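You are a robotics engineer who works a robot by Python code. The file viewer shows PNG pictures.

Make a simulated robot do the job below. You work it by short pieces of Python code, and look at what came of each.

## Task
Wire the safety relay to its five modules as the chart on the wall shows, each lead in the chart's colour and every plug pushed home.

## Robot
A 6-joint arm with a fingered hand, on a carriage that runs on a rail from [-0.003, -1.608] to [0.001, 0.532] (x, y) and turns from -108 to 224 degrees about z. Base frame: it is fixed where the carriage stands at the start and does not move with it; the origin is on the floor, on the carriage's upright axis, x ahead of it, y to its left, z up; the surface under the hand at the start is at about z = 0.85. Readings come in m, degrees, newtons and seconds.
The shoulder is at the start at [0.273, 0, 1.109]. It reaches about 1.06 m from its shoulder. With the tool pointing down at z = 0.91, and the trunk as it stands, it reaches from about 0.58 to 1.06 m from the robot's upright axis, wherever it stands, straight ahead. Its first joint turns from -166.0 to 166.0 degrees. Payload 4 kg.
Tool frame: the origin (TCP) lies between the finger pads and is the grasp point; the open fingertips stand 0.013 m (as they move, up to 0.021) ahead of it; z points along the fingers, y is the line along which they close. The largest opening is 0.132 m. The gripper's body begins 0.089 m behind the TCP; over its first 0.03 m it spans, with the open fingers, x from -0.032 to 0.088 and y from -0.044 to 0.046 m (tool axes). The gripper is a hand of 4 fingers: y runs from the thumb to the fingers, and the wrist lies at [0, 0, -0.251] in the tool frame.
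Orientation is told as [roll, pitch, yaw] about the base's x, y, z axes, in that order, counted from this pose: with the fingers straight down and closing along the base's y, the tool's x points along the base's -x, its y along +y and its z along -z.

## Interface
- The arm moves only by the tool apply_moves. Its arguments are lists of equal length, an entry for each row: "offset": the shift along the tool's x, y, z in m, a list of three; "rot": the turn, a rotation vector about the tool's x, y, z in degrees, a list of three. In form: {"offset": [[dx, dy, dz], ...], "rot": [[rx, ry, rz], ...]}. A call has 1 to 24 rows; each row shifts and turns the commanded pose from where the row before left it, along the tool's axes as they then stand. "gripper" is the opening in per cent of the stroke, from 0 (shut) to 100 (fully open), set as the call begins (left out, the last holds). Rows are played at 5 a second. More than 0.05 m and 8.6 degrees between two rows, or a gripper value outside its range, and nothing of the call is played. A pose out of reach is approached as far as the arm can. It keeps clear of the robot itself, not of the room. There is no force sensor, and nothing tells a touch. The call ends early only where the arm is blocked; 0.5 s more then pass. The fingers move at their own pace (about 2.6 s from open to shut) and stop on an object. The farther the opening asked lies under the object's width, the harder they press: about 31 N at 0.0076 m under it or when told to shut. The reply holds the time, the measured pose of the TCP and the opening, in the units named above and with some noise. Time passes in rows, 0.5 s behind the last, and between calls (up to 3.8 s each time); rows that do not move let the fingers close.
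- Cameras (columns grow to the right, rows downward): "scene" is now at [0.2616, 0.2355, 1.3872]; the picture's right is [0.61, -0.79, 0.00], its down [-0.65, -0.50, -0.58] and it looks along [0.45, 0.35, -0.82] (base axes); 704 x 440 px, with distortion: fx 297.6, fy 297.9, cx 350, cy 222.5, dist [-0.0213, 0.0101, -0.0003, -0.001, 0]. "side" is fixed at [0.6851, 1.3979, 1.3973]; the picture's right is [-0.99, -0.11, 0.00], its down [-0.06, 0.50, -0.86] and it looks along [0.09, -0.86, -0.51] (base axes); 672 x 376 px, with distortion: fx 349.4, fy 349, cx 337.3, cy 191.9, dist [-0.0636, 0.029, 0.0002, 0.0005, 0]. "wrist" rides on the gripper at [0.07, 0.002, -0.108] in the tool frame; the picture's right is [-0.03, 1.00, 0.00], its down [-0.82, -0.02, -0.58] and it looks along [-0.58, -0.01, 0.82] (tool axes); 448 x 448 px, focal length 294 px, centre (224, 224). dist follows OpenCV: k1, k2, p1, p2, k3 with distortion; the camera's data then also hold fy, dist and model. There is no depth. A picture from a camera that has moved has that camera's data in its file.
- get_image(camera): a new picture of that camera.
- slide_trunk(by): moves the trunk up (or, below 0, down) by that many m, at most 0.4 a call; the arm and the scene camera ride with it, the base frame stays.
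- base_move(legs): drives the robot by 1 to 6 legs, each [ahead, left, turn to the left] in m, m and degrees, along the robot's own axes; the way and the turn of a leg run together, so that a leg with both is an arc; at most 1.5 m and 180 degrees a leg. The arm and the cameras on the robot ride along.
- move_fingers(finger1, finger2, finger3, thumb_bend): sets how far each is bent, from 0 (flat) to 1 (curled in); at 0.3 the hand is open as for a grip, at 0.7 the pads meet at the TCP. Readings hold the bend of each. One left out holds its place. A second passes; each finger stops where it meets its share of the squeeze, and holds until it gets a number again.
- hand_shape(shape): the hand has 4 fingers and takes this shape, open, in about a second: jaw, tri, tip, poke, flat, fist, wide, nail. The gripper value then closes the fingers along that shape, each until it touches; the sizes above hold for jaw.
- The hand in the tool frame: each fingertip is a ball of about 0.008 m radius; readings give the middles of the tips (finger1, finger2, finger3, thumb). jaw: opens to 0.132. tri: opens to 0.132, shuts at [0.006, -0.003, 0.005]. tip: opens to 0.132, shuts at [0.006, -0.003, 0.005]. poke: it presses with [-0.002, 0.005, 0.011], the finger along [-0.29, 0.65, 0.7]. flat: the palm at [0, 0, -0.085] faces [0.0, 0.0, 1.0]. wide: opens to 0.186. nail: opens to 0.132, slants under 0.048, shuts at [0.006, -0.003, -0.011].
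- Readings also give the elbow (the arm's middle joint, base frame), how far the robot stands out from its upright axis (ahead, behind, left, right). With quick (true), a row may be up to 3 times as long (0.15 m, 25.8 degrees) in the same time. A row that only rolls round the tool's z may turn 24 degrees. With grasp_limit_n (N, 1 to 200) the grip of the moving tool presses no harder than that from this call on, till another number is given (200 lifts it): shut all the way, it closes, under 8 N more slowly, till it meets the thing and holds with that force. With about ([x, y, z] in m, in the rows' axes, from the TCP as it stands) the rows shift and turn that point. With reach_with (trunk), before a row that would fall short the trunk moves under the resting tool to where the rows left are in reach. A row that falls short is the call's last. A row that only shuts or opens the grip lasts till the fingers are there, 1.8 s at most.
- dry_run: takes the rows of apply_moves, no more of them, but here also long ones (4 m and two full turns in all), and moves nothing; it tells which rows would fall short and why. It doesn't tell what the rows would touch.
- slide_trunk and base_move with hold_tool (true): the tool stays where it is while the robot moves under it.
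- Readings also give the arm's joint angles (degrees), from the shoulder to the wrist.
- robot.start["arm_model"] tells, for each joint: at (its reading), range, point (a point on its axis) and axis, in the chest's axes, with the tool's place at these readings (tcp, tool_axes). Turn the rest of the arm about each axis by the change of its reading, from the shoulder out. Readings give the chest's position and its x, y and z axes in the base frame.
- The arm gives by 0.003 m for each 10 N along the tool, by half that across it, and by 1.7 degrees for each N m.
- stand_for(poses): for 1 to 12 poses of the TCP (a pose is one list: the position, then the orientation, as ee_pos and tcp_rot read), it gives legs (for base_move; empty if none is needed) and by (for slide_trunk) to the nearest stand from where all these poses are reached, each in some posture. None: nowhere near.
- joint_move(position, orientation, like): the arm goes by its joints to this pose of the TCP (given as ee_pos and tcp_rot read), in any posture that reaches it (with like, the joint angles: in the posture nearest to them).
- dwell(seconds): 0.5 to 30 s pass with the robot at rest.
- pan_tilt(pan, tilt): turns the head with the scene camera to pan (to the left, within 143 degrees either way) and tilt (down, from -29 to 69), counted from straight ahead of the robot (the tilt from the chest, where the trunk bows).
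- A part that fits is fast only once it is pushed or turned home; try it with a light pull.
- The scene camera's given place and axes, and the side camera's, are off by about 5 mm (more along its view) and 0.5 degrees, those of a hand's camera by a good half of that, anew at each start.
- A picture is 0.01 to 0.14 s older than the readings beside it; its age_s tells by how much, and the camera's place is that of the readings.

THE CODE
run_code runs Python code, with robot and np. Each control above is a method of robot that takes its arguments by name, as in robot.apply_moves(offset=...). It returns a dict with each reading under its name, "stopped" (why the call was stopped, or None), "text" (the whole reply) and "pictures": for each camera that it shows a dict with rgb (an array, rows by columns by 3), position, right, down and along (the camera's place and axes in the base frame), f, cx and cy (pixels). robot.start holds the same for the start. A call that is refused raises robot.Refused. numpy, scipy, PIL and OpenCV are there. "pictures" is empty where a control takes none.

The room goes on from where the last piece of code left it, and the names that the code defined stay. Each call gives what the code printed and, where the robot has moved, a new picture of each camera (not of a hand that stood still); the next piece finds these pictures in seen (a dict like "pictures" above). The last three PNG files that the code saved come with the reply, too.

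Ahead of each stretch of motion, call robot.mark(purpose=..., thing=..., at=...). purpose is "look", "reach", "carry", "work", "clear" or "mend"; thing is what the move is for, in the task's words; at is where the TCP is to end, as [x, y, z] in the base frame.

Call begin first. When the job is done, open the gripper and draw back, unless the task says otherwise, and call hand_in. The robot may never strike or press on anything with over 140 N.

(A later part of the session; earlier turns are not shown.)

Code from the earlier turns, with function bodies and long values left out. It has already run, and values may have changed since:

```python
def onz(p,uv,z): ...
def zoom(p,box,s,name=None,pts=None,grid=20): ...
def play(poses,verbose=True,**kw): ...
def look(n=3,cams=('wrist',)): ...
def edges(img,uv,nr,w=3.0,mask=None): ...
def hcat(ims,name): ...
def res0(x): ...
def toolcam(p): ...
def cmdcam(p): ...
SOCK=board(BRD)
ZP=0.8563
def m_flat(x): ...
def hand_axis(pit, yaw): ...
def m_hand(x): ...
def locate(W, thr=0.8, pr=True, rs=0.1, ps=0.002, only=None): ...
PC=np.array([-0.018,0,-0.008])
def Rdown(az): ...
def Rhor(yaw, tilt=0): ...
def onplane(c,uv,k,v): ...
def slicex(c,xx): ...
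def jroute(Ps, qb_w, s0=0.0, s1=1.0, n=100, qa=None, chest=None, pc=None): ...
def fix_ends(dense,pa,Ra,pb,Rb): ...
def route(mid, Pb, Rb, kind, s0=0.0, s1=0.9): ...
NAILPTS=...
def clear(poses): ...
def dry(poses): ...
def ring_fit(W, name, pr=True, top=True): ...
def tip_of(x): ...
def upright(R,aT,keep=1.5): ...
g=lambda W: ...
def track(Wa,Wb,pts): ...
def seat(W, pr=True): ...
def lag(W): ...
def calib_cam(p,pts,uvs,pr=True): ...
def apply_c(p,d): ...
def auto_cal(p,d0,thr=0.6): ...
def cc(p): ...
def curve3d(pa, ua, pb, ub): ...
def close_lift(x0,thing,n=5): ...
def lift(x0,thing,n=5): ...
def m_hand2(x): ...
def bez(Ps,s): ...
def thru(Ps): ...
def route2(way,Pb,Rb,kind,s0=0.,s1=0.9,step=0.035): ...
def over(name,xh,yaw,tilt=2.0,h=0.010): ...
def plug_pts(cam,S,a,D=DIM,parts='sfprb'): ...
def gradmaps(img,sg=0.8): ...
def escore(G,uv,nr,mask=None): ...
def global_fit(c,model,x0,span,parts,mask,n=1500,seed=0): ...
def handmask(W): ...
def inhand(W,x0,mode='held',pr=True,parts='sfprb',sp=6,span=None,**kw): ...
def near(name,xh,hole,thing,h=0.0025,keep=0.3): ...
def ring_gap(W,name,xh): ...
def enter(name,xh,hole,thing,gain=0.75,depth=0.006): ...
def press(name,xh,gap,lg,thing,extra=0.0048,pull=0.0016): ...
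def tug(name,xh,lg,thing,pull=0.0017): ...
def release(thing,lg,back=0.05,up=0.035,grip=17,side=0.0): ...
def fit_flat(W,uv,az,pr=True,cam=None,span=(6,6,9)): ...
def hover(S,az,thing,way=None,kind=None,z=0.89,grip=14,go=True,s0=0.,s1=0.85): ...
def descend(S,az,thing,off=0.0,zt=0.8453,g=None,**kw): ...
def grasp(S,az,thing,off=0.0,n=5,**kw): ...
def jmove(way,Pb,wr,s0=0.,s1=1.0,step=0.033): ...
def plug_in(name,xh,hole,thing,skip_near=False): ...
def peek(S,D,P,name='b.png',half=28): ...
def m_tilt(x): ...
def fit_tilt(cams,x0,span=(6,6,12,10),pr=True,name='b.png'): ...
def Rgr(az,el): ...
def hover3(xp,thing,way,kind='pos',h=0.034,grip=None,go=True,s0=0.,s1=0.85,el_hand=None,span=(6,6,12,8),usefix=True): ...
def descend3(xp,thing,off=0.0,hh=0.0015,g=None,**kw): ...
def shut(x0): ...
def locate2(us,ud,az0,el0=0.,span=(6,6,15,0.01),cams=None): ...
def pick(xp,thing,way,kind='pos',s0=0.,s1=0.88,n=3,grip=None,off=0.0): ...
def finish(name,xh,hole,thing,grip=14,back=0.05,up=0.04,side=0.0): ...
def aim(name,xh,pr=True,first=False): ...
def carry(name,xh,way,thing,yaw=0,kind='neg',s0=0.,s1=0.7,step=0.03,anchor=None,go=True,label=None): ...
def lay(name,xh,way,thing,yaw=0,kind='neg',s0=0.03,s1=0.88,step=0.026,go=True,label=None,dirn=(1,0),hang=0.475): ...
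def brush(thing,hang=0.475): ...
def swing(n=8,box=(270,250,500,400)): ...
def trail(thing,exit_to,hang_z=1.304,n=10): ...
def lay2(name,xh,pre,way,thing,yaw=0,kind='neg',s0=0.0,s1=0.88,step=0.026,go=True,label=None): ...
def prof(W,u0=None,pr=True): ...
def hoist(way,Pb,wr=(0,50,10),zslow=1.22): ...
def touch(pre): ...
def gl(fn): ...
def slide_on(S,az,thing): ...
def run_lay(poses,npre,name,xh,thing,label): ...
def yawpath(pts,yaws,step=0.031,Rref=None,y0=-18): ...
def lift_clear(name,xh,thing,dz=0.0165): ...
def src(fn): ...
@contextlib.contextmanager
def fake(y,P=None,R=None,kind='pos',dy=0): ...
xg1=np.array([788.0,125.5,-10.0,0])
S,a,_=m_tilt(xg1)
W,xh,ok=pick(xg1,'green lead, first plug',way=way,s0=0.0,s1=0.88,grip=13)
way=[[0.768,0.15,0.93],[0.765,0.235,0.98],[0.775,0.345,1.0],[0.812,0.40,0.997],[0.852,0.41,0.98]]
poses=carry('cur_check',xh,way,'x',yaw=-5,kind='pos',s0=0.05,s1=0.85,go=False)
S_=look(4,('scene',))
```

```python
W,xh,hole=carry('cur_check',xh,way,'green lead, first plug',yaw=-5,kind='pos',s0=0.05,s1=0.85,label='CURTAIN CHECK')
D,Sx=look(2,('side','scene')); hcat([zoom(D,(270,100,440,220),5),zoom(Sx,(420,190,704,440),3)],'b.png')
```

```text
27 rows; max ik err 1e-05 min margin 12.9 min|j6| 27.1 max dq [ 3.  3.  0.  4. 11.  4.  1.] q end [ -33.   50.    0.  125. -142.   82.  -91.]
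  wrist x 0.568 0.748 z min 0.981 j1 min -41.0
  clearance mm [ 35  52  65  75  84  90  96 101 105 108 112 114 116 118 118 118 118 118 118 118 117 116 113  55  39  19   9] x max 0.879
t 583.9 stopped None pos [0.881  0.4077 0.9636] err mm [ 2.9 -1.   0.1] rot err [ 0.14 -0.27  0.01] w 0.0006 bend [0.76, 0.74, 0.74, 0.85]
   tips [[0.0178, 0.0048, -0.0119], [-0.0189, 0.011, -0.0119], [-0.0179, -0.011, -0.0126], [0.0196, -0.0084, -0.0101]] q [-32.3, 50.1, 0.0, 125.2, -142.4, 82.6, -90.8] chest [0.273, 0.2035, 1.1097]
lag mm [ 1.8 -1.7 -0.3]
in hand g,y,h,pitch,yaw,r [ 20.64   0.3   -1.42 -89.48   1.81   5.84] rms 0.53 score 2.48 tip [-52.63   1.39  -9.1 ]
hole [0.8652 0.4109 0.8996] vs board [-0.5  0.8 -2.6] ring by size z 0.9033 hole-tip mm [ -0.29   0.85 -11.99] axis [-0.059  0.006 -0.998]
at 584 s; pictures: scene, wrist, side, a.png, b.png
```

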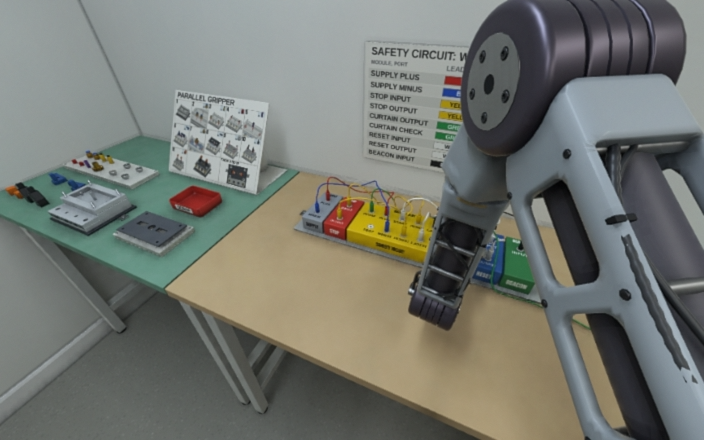

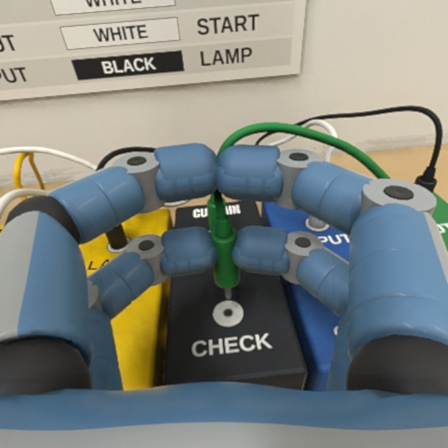

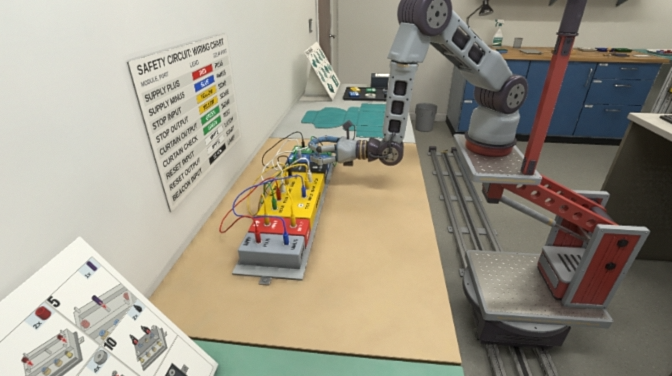

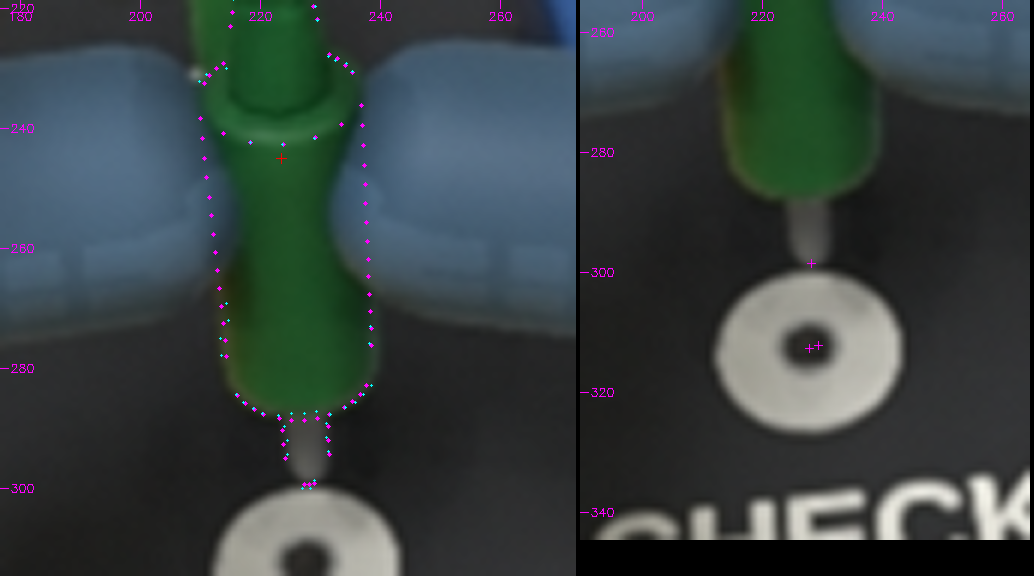

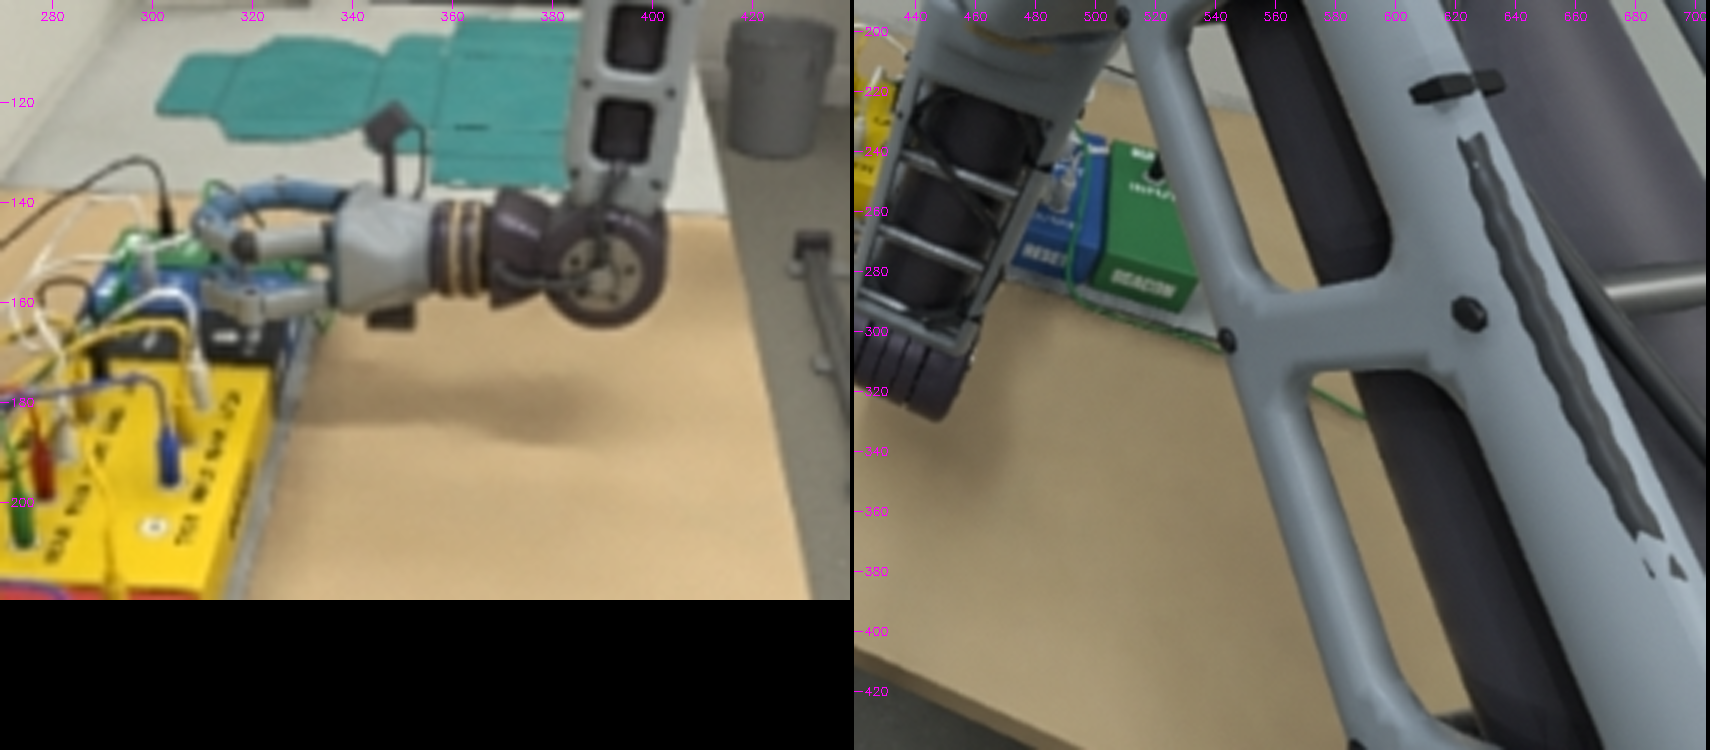

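```python
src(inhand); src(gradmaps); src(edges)
W=look(5)
W2=dict(W); g_=W['rgb'].astype(float)/255; W2['rgb']=np.clip(255*1.25*g_**0.6,0,255).astype(np.uint8)
ims=[]
for Wx in (W,W2):
    for p0 in (-89.5,-87.0):
        x,im=inhand(Wx,[20.6,0.3,-1.42,p0,1.5,5.75],span=[1.0,0.8,0,2.0,1.5,0],sp=2); ims.append(im)
hcat(ims[1:],'a.png')
```

```text
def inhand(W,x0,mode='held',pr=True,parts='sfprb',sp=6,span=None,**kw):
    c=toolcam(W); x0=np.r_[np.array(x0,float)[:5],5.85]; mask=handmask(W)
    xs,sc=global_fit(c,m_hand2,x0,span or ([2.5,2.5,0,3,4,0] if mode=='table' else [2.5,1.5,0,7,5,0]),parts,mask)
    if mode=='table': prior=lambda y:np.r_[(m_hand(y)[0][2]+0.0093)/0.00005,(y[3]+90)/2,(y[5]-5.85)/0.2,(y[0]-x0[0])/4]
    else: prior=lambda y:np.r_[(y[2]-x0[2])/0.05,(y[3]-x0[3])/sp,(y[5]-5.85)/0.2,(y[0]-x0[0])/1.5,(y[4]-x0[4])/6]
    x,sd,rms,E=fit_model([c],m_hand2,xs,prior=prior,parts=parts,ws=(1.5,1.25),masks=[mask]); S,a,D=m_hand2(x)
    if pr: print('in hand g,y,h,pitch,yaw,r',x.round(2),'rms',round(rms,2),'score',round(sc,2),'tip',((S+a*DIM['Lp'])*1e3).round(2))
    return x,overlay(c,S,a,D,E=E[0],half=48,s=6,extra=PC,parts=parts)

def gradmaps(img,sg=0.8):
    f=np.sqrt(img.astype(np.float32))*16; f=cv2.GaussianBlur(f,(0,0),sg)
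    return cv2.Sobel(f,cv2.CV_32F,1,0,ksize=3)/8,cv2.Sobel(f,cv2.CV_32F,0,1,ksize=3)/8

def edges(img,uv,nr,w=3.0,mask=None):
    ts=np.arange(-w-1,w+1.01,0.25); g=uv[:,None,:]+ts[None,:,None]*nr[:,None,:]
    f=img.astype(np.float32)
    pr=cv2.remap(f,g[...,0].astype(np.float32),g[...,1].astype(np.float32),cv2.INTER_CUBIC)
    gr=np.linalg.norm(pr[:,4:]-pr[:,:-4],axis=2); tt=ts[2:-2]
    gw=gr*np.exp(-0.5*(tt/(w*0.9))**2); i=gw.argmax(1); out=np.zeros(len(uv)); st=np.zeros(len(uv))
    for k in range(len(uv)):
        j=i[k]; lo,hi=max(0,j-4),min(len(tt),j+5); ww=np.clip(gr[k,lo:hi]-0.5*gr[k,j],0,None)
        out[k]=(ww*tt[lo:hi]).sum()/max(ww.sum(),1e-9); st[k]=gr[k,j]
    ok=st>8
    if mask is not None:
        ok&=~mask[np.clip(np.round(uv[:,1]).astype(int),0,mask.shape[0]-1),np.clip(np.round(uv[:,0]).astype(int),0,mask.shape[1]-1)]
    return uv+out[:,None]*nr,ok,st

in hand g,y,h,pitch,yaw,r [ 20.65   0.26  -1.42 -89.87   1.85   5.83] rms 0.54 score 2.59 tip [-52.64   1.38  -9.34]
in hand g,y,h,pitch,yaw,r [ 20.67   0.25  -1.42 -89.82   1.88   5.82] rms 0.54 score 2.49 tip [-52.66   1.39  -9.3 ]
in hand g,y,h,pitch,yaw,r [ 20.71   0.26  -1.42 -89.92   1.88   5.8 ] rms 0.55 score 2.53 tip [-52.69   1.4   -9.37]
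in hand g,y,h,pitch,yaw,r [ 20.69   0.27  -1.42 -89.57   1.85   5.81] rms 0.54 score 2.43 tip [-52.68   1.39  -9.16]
at 584 s; pictures: a.png
```

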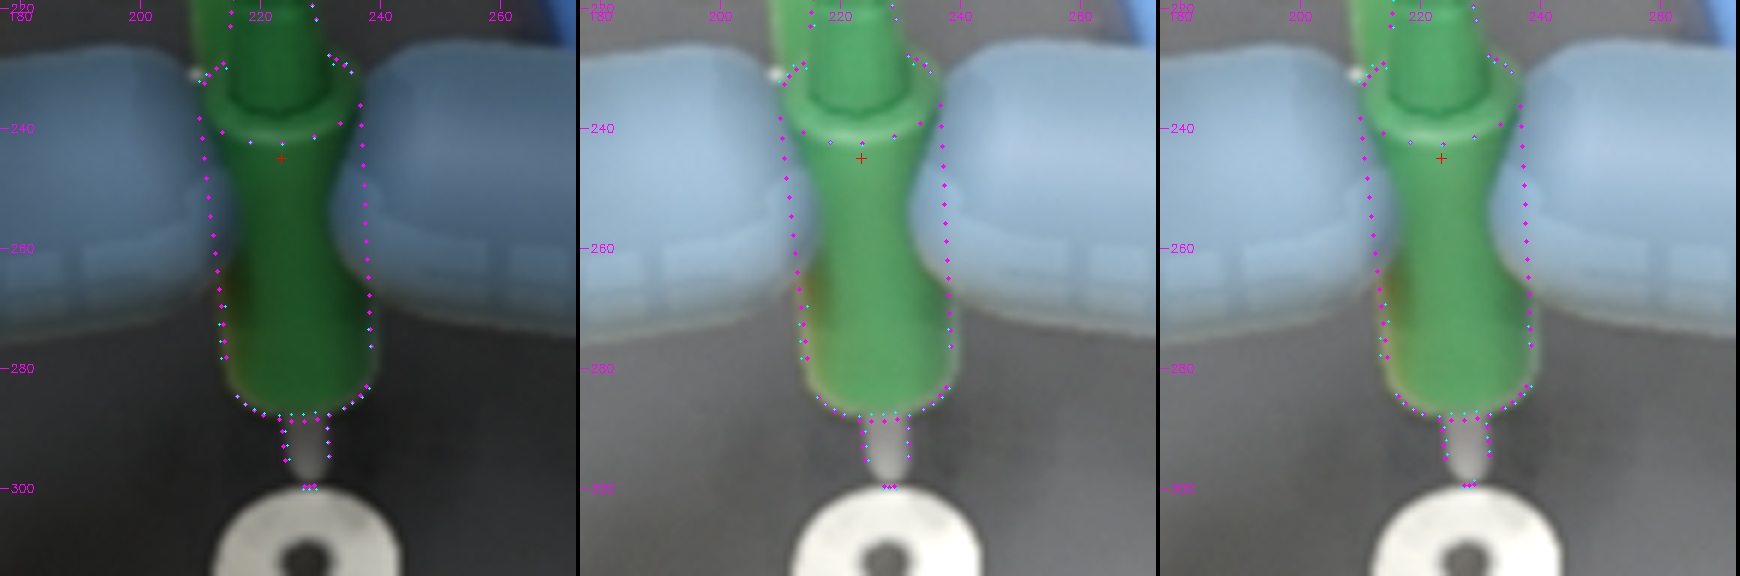

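```python
ims=[]
for Wx in (W,W2):
    for parts in ('sfrb','sfr'):
        x,im=inhand(Wx,[20.6,0.3,-1.42,-87.5,1.5,5.75],span=[1.0,0.8,0,2.0,1.5,0],sp=2,parts=parts); ims.append(im)
hcat(ims[1:],'a.png')
print(W['rgb'][284:304,226:231].mean(1).round(0).astype(int).T)
```

```text
in hand g,y,h,pitch,yaw,r [ 20.44   0.13  -1.42 -88.89   1.65   5.96] rms 0.43 score 2.3 tip [-52.44   1.12  -8.76]
in hand g,y,h,pitch,yaw,r [ 20.33   0.26  -1.42 -88.88   1.42   6.05] rms 0.42 score 2.34 tip [-52.34   1.11  -8.75]
in hand g,y,h,pitch,yaw,r [ 20.59   0.18  -1.42 -89.1    1.56   5.87] rms 0.54 score 2.25 tip [-52.6    1.12  -8.87]
in hand g,y,h,pitch,yaw,r [ 20.36   0.26  -1.42 -88.94   1.44   6.06] rms 0.43 score 2.29 tip [-52.37   1.12  -8.78]
[[ 34  36  41  51  64  67  69  71  73  75  79  82  84  83  71  53 101 159 168 165]
 [ 84  84  81  76  75  70  68  70  72  75  79  82  84  83  71  53 101 158 167 164]
 [ 40  41  43  49  59  63  65  67  70  73  76  79  81  80  68  49  95 150 159 155]]
at 584 s; pictures: a.png
```

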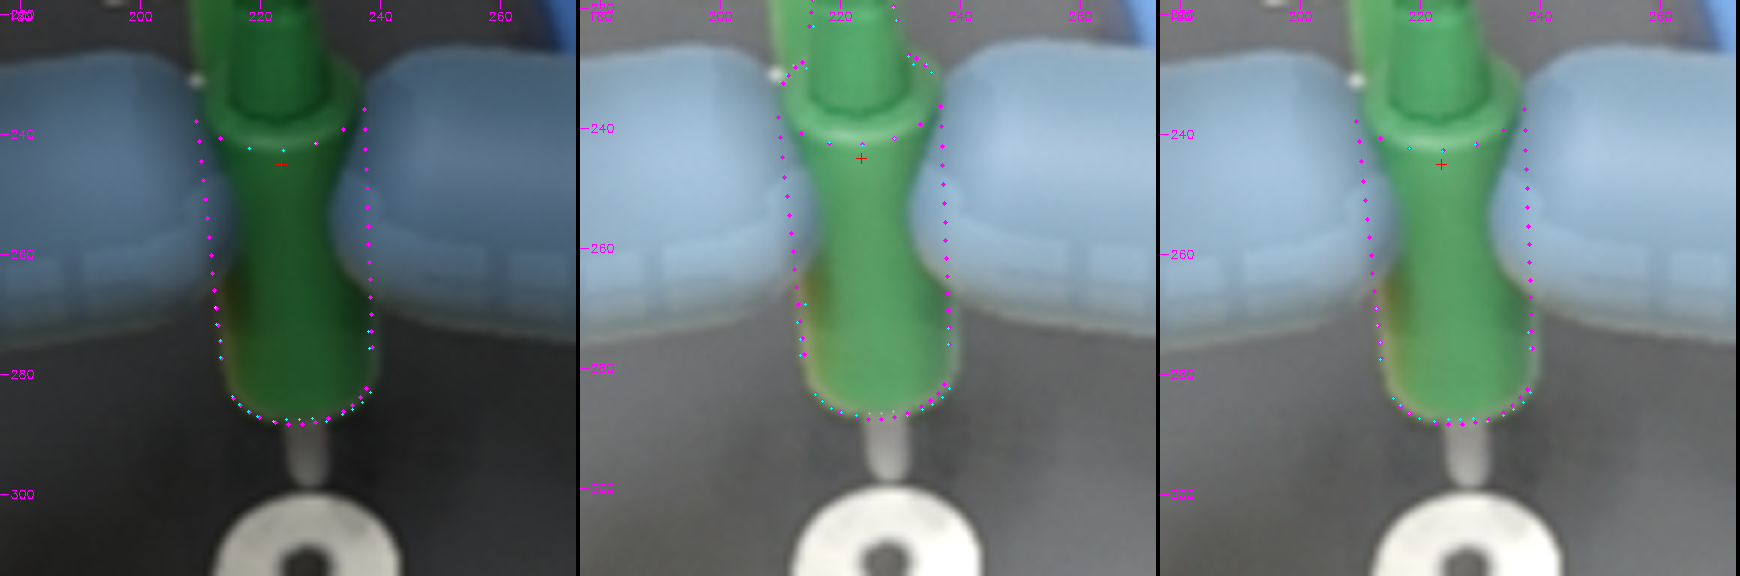

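```python
tug.__defaults__=(0.0016,)
xh=np.array([20.55,0.25,-1.42,-88.6,1.5,5.8])
xh,lg,out=finish('cur_check',xh,hole,'green lead, first plug',grip=14)
```

```text
t 584.8 stopped None pos [0.8762 0.4084 0.956 ] err mm [ 0.9 -1.4  1.6] rot err [-0.05 -0.19 -0.01] w 0.0006 bend [0.76, 0.74, 0.74, 0.85]
   tips [[0.0178, 0.0048, -0.0119], [-0.0189, 0.011, -0.0119], [-0.0179, -0.011, -0.0126], [0.0196, -0.0084, -0.0101]] q [-32.7, 52.6, 0.0, 124.6, -142.2, 86.3, -90.3] chest [0.2731, 0.2035, 1.1096]
lag mm [ 1.  -1.2  0.9]
in hand g,y,h,pitch,yaw,r [ 20.61   0.26  -1.42 -89.22   1.77   5.93] rms 0.58 score 2.42 tip [-52.61   1.34  -8.95]
hole [0.865  0.4108 0.8996] vs board [-0.7  0.7 -2.6] ring by size z 0.9027 hole-tip mm [ 0.19  0.02 -2.46] axis [-0.016 -0.003 -1.   ]
t 586.2 stopped None pos [0.8756 0.4087 0.9469] err mm [ 0.2 -1.2  1. ] rot err [-0.11 -0.27 -0.11] w 0.0006 bend [0.76, 0.74, 0.74, 0.85]
   tips [[0.0178, 0.0048, -0.0119], [-0.0189, 0.011, -0.0119], [-0.0179, -0.011, -0.0126], [0.0196, -0.0084, -0.0101]] q [-32.8, 53.8, 0.0, 124.2, -142.2, 86.9, -89.8] chest [0.2729, 0.2035, 1.1097]
lag mm [-0.2 -0.8  1. ]
in hand g,y,h,pitch,yaw,r [ 20.06   0.33  -1.42 -88.     1.63   5.89] rms 0.57 score 2.53 tip [-52.08   1.3   -8.23]
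gap shoulder-ring mm 8.8 side 0.0 score 56.2
t 587.6 stopped None pos [0.8751 0.4093 0.939 ] err mm [-0.3 -0.6  6. ] rot err [-0.05 -0.36 -0.01] w 0.0 bend [0.77, 0.74, 0.74, 0.85]
   tips [[0.0178, 0.0046, -0.0121], [-0.0189, 0.011, -0.0119], [-0.0184, -0.0099, -0.0121], [0.0178, -0.0069, -0.0103]] q [-32.7, 55.2, 0.0, 123.5, -142.2, 87.5, -89.3] chest [0.2726, 0.2034, 1.1098]
lag mm [ 0.1 -1.   5.3]
in hand g,y,h,pitch,yaw,r [ 19.82   0.62  -1.42 -87.86   0.85   6.04] rms 0.35 score 3.11 tip [-51.85   1.12  -8.16]
gap shoulder-ring mm 0.4 side 0.0 score 47.8
t 588.4 stopped None pos [0.8753 0.4084 0.9388] err mm [-0.1 -1.5 -1.2] rot err [-0.15 -0.23  0.09] w 0.0 bend [0.77, 0.74, 0.74, 0.85]
   tips [[0.0178, 0.0046, -0.0121], [-0.0189, 0.011, -0.0119], [-0.0184, -0.0099, -0.0121], [0.0178, -0.0069, -0.0103]] q [-32.8, 54.9, 0.0, 123.7, -142.2, 87.4, -89.4] chest [0.2732, 0.2036, 1.1096]
lag mm [ 0.4 -0.9 -1. ]
in hand g,y,h,pitch,yaw,r [ 20.84   0.56  -1.42 -86.14   0.53   5.95] rms 0.34 score 3.09 tip [-52.85   0.88  -7.07]
gap shoulder-ring mm 0.2 side 0.0 score 47.0
HOME
in hand g,y,h,pitch,yaw,r [ 20.79   0.59  -1.41 -86.13   0.51   5.97] rms 0.31 score 3.13 tip [-52.8    0.9   -7.06]
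gap shoulder-ring mm 0.2 side 0.0 score 48.1
t 590.9 stopped None pos [0.8249 0.413  0.9802] err mm [-0.7 -1.2  1.2] rot err [-0.02 -0.08 -0.01] w 0.019 bend [0.7, 0.7, 0.7, 0.54]
   tips [[0.0179, 0.0163, -0.0104], [-0.0179, 0.0175, -0.0097], [-0.0182, -0.0173, -0.011], [0.0177, -0.0169, -0.0111]] q [-37.4, 48.0, 0.0, 132.3, -137.7, 88.6, -88.4] chest [0.273, 0.2035, 1.1097]
at 591 s; pictures: scene, wrist, side, c.png, a.png
```

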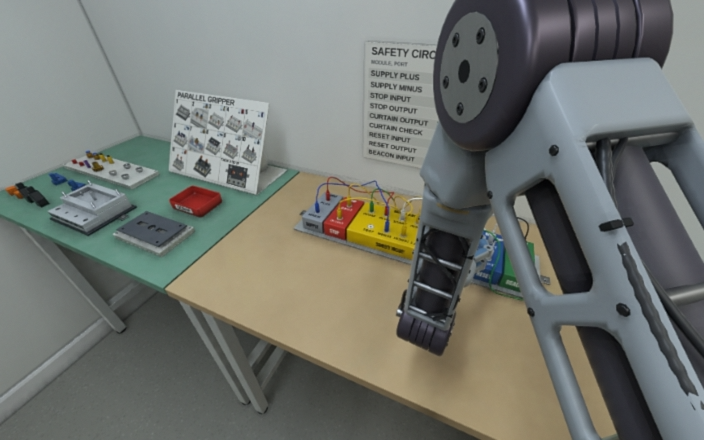

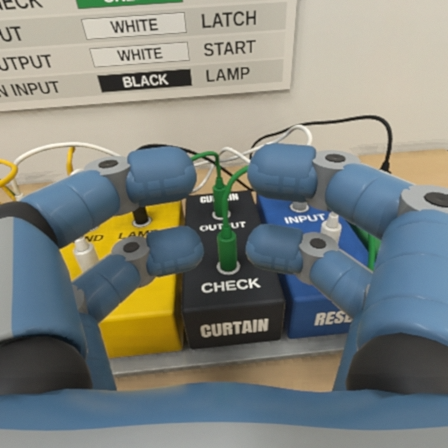

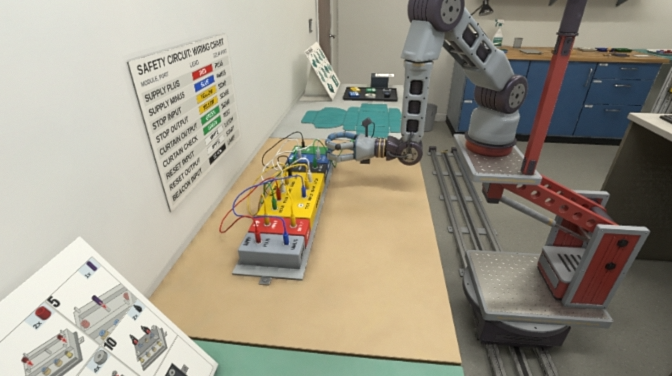

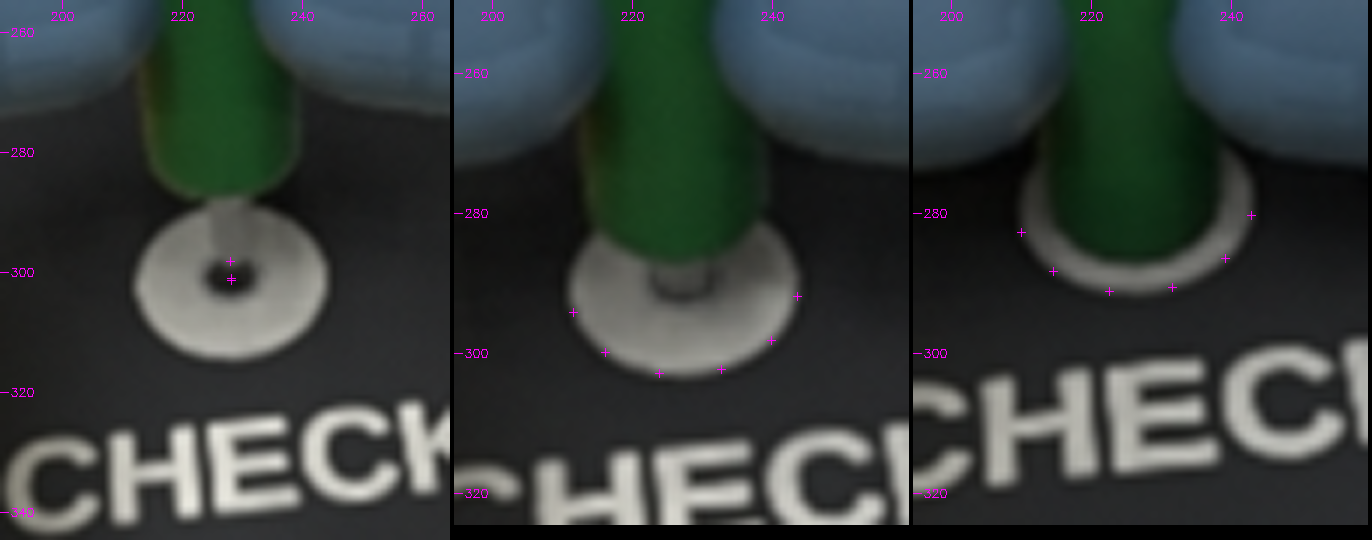

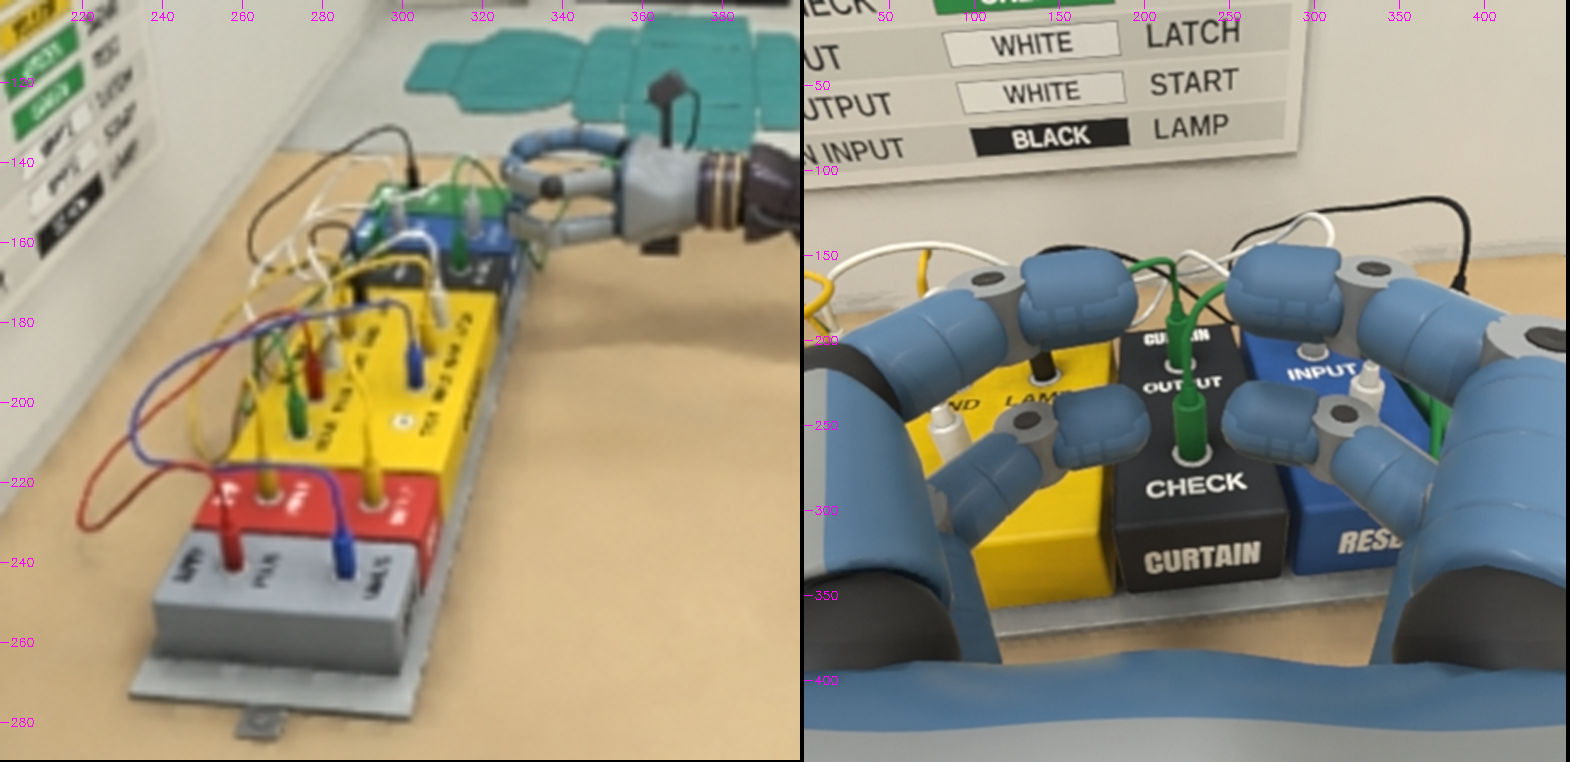

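```python
S_,D_=look(5,('scene','side')); cs=cc(S_); cd=cc(D_)
hcat([zoom(cd,(315,120,385,175),12,grid=10),zoom(cs,(480,250,704,440),4)],'a.png')
print(onz(cs,np.array([[500.,292],[540,306],[571,316],[591,329]]),0.852).round(3))
print(onz(cd,np.array([[353.,140.5],[342,150],[335,165]]),0.855).round(3))
```

```text
[[0.82  0.296 0.852]
 [0.814 0.212 0.852]
 [0.812 0.152 0.852]
 [0.794 0.117 0.852]]
[[0.766 0.059 0.855]
 [0.802 0.16  0.855]
 [0.814 0.294 0.855]]
at 591 s; pictures: a.png
```

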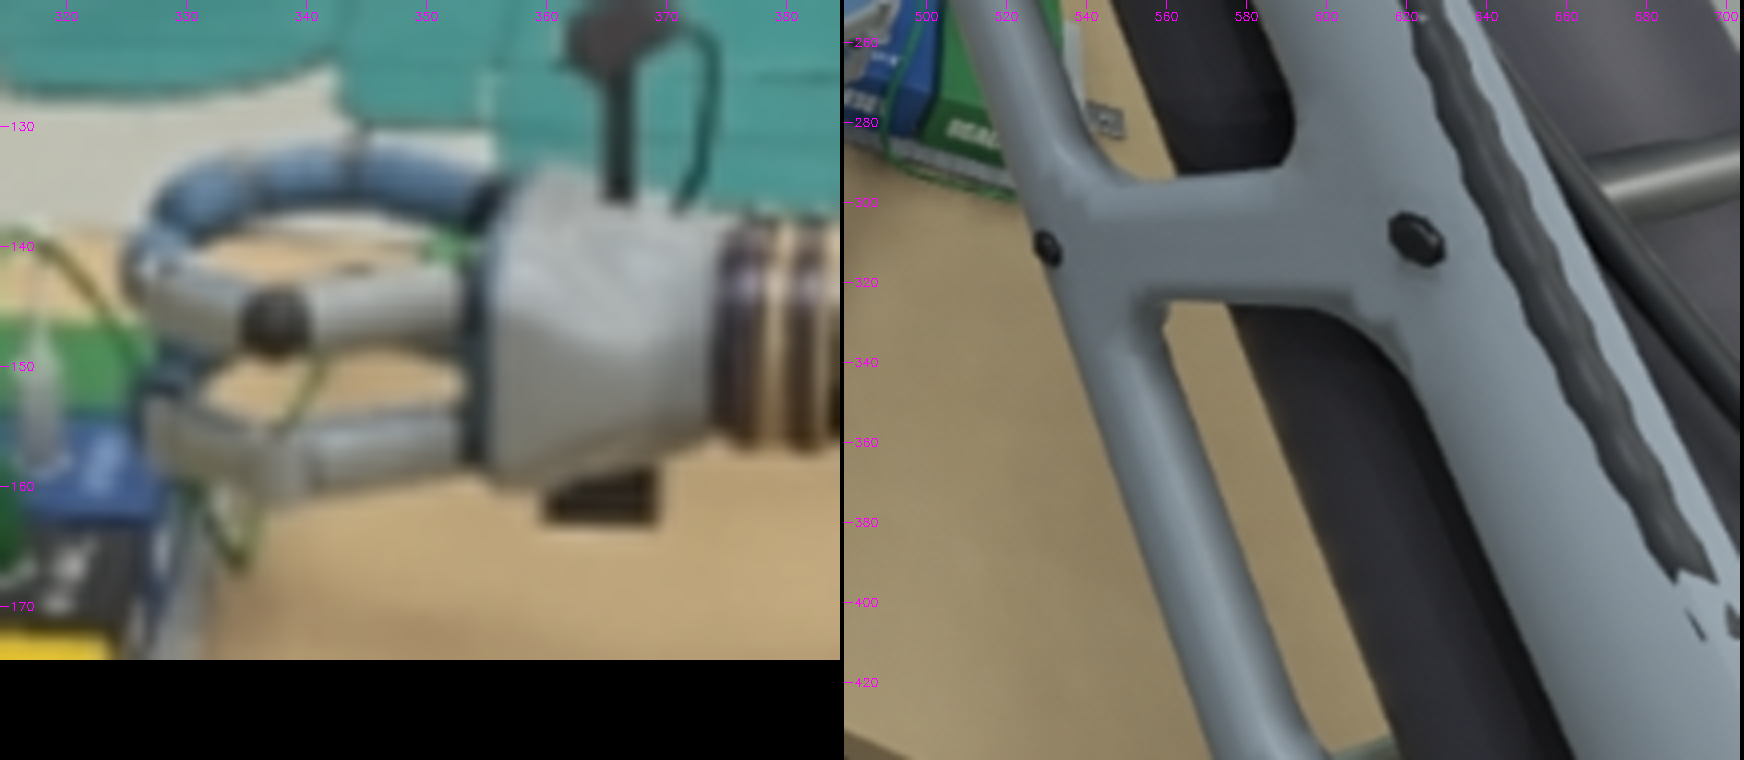

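```python
S0=np.array([0.762,0.052,ZP]); az0=-116
way=[[0.795,0.37,0.99],[0.79,0.27,1.0],[0.785,0.16,0.985],[0.773,0.085,0.95]]
poses=hover(S0,az0,'x',way=way,kind='pos',go=False,z=0.912,s0=0.05,s1=0.93)
print(np.array([np.r_[p+R@PC,R[:,2],R[:,0]] for p,R in poses[::3]]).round(2)); dry(poses)
H=np.array([p+NAILPTS@R.T for p,R in poses]); cord=np.array([[0.866,0.40,0.97],[0.862,0.37,0.975],[0.85,0.34,0.95],[0.835,0.325,0.91],[0.82,0.31,0.87]])
print(np.linalg.norm(H[:,:,None,:]-cord,axis=3).min((1,2)).round(3)[:16])
```

```text
36 rows; max ik err 1e-05 min margin 12.0 min|j6| 35.2 max dq [2. 2. 0. 2. 6. 2. 4.] q end [ 13.  34.   0. 111.  -0.  35.  13.]
  wrist x 0.564 0.788 z min 0.996 j1 min -39.0
  clearance mm [ 85  95 102 109 114 116 114 113 112 111 111 111 111 111 112  93  95  96 111 110 109 109  94 109 108 107 106 105 104 102 100  97  92  86  69  57] x max 0.846
[[ 0.81  0.4   0.97  0.99 -0.1  -0.04  0.03 -0.02  1.  ]
 [ 0.79  0.37  0.99  0.94 -0.34 -0.1  -0.02 -0.33  0.95]
 [ 0.79  0.33  1.    0.82 -0.55 -0.18 -0.21 -0.57  0.8 ]
 [ 0.79  0.3   1.    0.66 -0.7  -0.29 -0.46 -0.67  0.58]
 [ 0.79  0.26  1.    0.48 -0.78 -0.41 -0.72 -0.62  0.32]
 [ 0.79  0.24  1.    0.3  -0.78 -0.55 -0.91 -0.41  0.07]
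 [ 0.79  0.21  0.99  0.15 -0.71 -0.68 -0.99 -0.08 -0.13]
 [ 0.79  0.18  0.99  0.04 -0.6  -0.8  -0.92  0.29 -0.26]
 [ 0.78  0.15  0.98 -0.04 -0.45 -0.89 -0.71  0.64 -0.3 ]
 [ 0.78  0.12  0.98 -0.06 -0.3  -0.95 -0.38  0.89 -0.25]
 [ 0.78  0.1   0.96 -0.05 -0.15 -0.99  0.01  0.99 -0.15]
 [ 0.77  0.08  0.94 -0.   -0.01 -1.    0.4   0.91 -0.01]]
every row is in reach
[0.053 0.056 0.059 0.06  0.06  0.062 0.059 0.058 0.057 0.058 0.062 0.068 0.075 0.084 0.092 0.092]
at 591 s; pictures: scene, wrist, side
```

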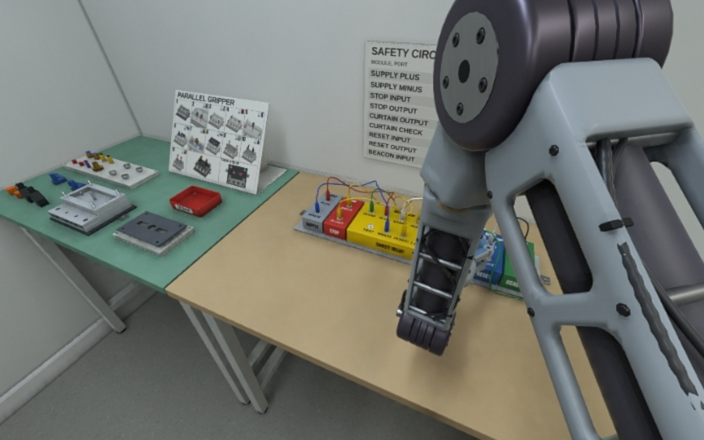

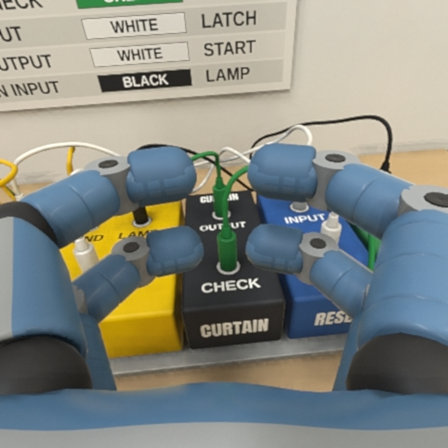

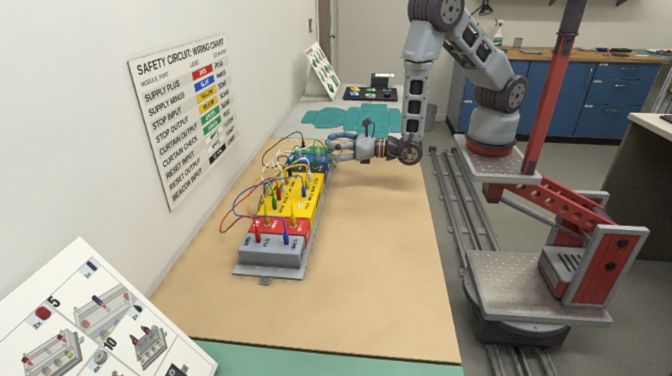

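```python
robot.mark(purpose='reach', thing='green lead, second plug', at=poses[-1][0].tolist())
play(poses[:24])
W,D_,S_=look(3,('wrist','side','scene')); cs=cc(S_); cd=cc(D_)
hcat([zoom(cd,(315,120,385,175),10,grid=10),zoom(cs,(540,280,704,440),4)],'a.png')
```

```text
t 596.1 stopped None pos [0.7714 0.1642 0.9729] err mm [ 0.8 -1.7  0. ] rot err [-0.01 -0.38  0.1 ] w 0.0192 bend [0.7, 0.7, 0.7, 0.55]
   tips [[0.0179, 0.0163, -0.0104], [-0.0179, 0.0175, -0.0097], [-0.0182, -0.0173, -0.011], [0.0177, -0.0169, -0.0111]] q [-9.8, 29.4, 0.0, 112.0, -38.7, 52.0, -14.7] chest [0.2729, 0.2036, 1.1097]
at 596 s; pictures: scene, wrist, side, a.png
```

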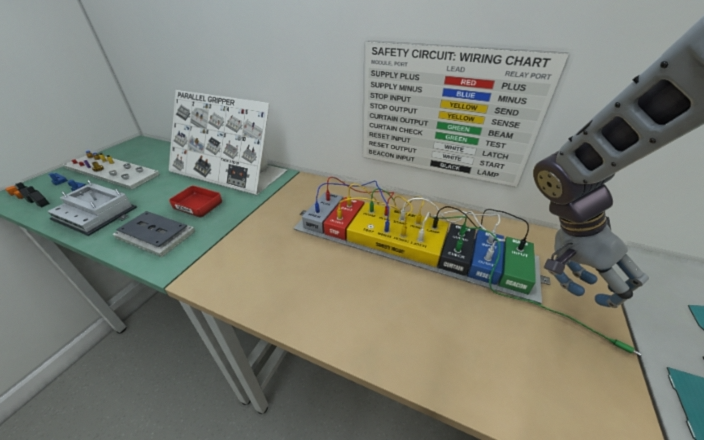

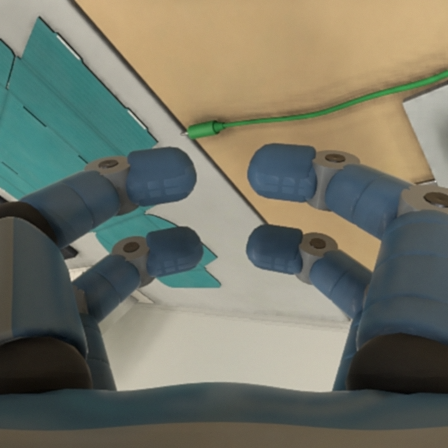

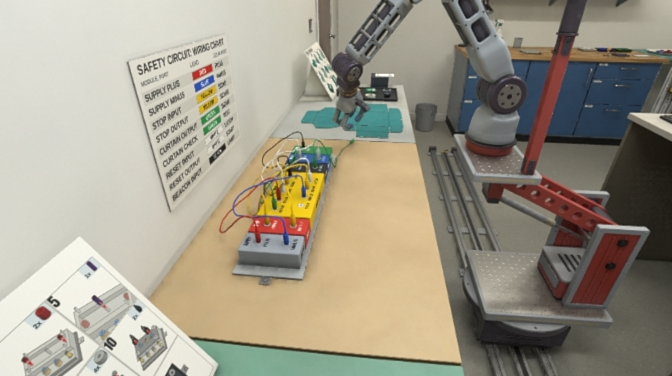

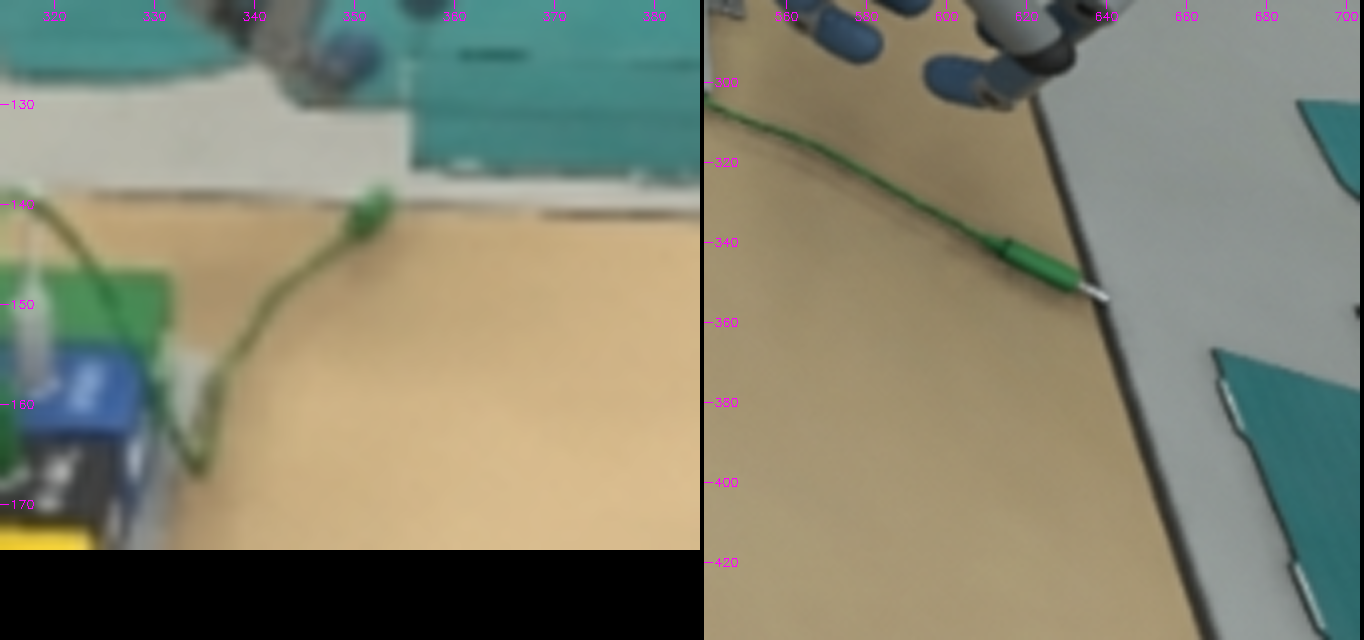

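```python
c=cmdcam(W); c['mask']=handmask(W)
P=onz(cs,np.array([632.,350.]),ZP)[0]; print(P,onz(c,np.array([189.,132.]),ZP)[0])
xg2=fit_tilt([cs,cd],[P[0]*1e3,P[1]*1e3,-114,0],span=(5,5,10,0.01),name='a.png')
xw=fit_tilt([c],xg2,span=(5,5,8,0.01),name='b.png')
S,a,_=m_tilt(xw)
way=[[0.781,0.125,0.972],[0.773,0.085,0.938]]
poses=hover(S,xw[2],'x',way=way,kind='pos',go=False,s0=0.0,s1=0.85)
```

```text
[0.769  0.055  0.8563] [0.7642 0.0542 0.8563]
plug x,y,az,el [ 767.63   56.46 -103.56   -0.  ] score 5.1
plug x,y,az,el [ 765.26   56.69 -105.63    0.95] score 3.87
12 rows; max ik err 0.0 min margin 35.0 min|j6| 32.2 max dq [3. 2. 0. 0. 4. 2. 2.] q end [ 12.  36.   0. 112.  -0.  32.   3.]
  wrist x 0.776 0.786 z min 1.133 j1 min -9.0
  clearance mm [108 106 104 101  97  93  87  80  72  61  46  35] x max 0.841
at 596 s; pictures: a.png, b.png
```

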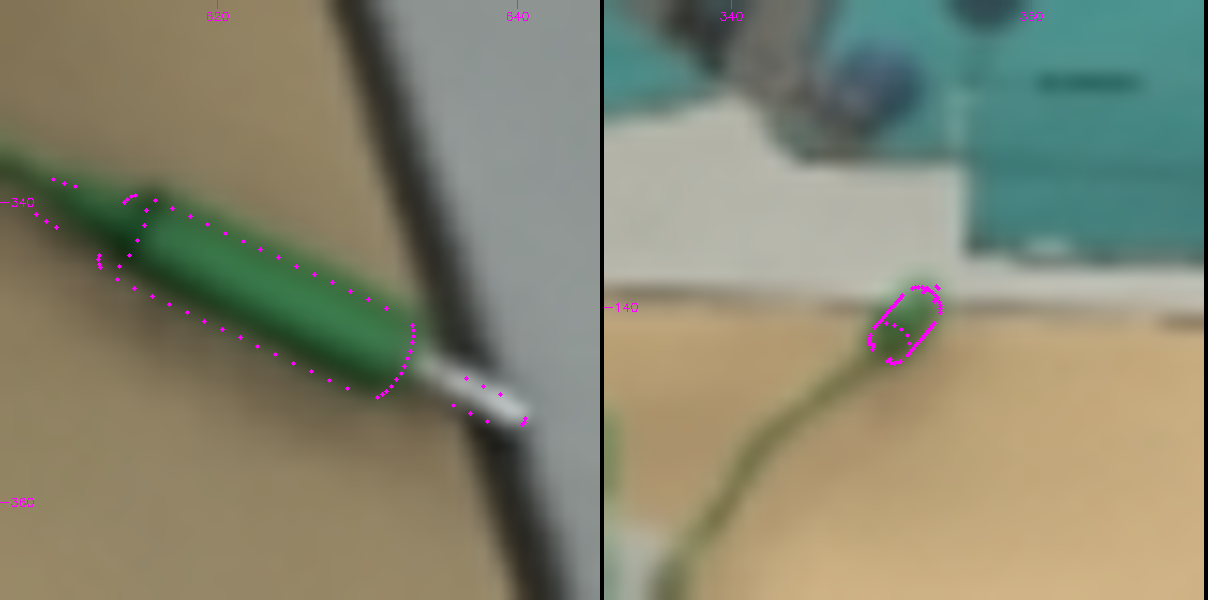

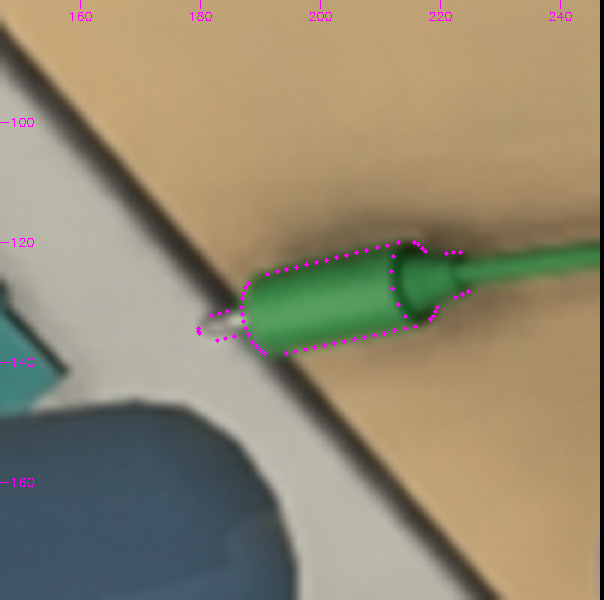

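```python
xg2=np.array([765.3,56.6,-105.0,0])
W,xh,ok=pick(xg2,'green lead, second plug',way=way,s0=0.0,s1=0.85)
print(xh,ok)
```

```text
11 rows; max ik err 0.0 min margin 34.9 min|j6| 32.1 max dq [3. 2. 0. 0. 5. 2. 2.] q end [ 12.  36.   0. 112.  -0.  32.   3.]
  wrist x 0.775 0.786 z min 1.133 j1 min -9.0
  clearance mm [108 106 103 100  96  90  83  74  63  47  35] x max 0.841
t 598.8 stopped None pos [0.7745 0.0923 0.881 ] err mm [-0.8 -1.5 -1. ] rot err [-0.17 -0.26  0.1 ] w 0.0192 bend [0.7, 0.7, 0.7, 0.55]
   tips [[0.0179, 0.0163, -0.0104], [-0.0179, 0.0175, -0.0097], [-0.0182, -0.0173, -0.011], [0.0177, -0.0169, -0.0111]] q [12.5, 35.6, 0.0, 112.4, -0.1, 31.8, 2.6] chest [0.273, 0.2035, 1.1097]
flat [ 767.41   57.03 -106.02] rms 0.4 score 3.86
t 600.4 stopped None pos [0.7797 0.0923 0.8472] err mm [ 1.7 -1.7  1.9] rot err [-0.25 -0.14 -0.08] w 0.0194 bend [0.7, 0.7, 0.7, 0.54]
   tips [[0.0179, 0.0163, -0.0104], [-0.0182, 0.0172, -0.011], [-0.0182, -0.0173, -0.011], [0.0177, -0.0169, -0.0111]] q [12.3, 39.8, 0.0, 111.7, -0.3, 28.2, 4.1] chest [0.2728, 0.2036, 1.1097]
lag mm [ 1.3 -1.2  1.5]
in hand g,y,h,pitch,yaw,r [ 21.72  -1.1   -1.26 -90.12   0.1    5.95] rms 0.38 score 3.42 tip [-53.72  -1.04  -9.33]
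t 601.8 stopped None pos [0.7791 0.0928 0.8477] err mm [ 1.1 -1.2  2.4] rot err [ 0.08 -0.44 -0.18] w 0.0037 bend [0.75, 0.72, 0.72, 0.61]
   tips [[0.0183, 0.0066, -0.0098], [-0.0176, 0.014, -0.0108], [-0.0174, -0.0139, -0.0111], [0.0183, -0.0075, -0.0101]] q [12.4, 39.8, 0.0, 111.7, 0.2, 28.2, 3.6] chest [0.2728, 0.2035, 1.1097]
waited; gap was 27.9
in hand g,y,h,pitch,yaw,r [ 21.97   0.17  -1.25 -90.63   2.88   5.89] rms 0.43 score 2.58 tip [-53.91   1.97  -9.65]
front gap 24.1 [[0.0187, 0.0063, -0.0111], [-0.0176, 0.0115, -0.0123], [-0.0181, -0.0126, -0.0126], [0.0176, -0.0077, -0.012]]
t 603.3 stopped None pos [0.7789 0.092  0.8699] err mm [ 0.9 -2.   0.6] rot err [-0.15 -0.16 -0.08] w 0.004 bend [0.75, 0.73, 0.73, 0.86]
   tips [[0.0187, 0.0063, -0.0111], [-0.0176, 0.0115, -0.0123], [-0.0181, -0.0126, -0.0126], [0.0182, -0.0081, -0.0113]] q [12.4, 37.1, 0.0, 111.8, -0.2, 30.7, 3.9] chest [0.273, 0.2035, 1.1097]
in hand g,y,h,pitch,yaw,r [ 21.71   0.14  -1.25 -89.66   2.7    5.84] rms 0.27 score 3.91 tip [-53.67   1.82  -9.04]
front gap 24.1
held
[ 21.7064   0.1381  -1.2522 -89.6644   2.7019   5.8443] True
at 603 s; pictures: scene, wrist, side, b.png, a.png
```

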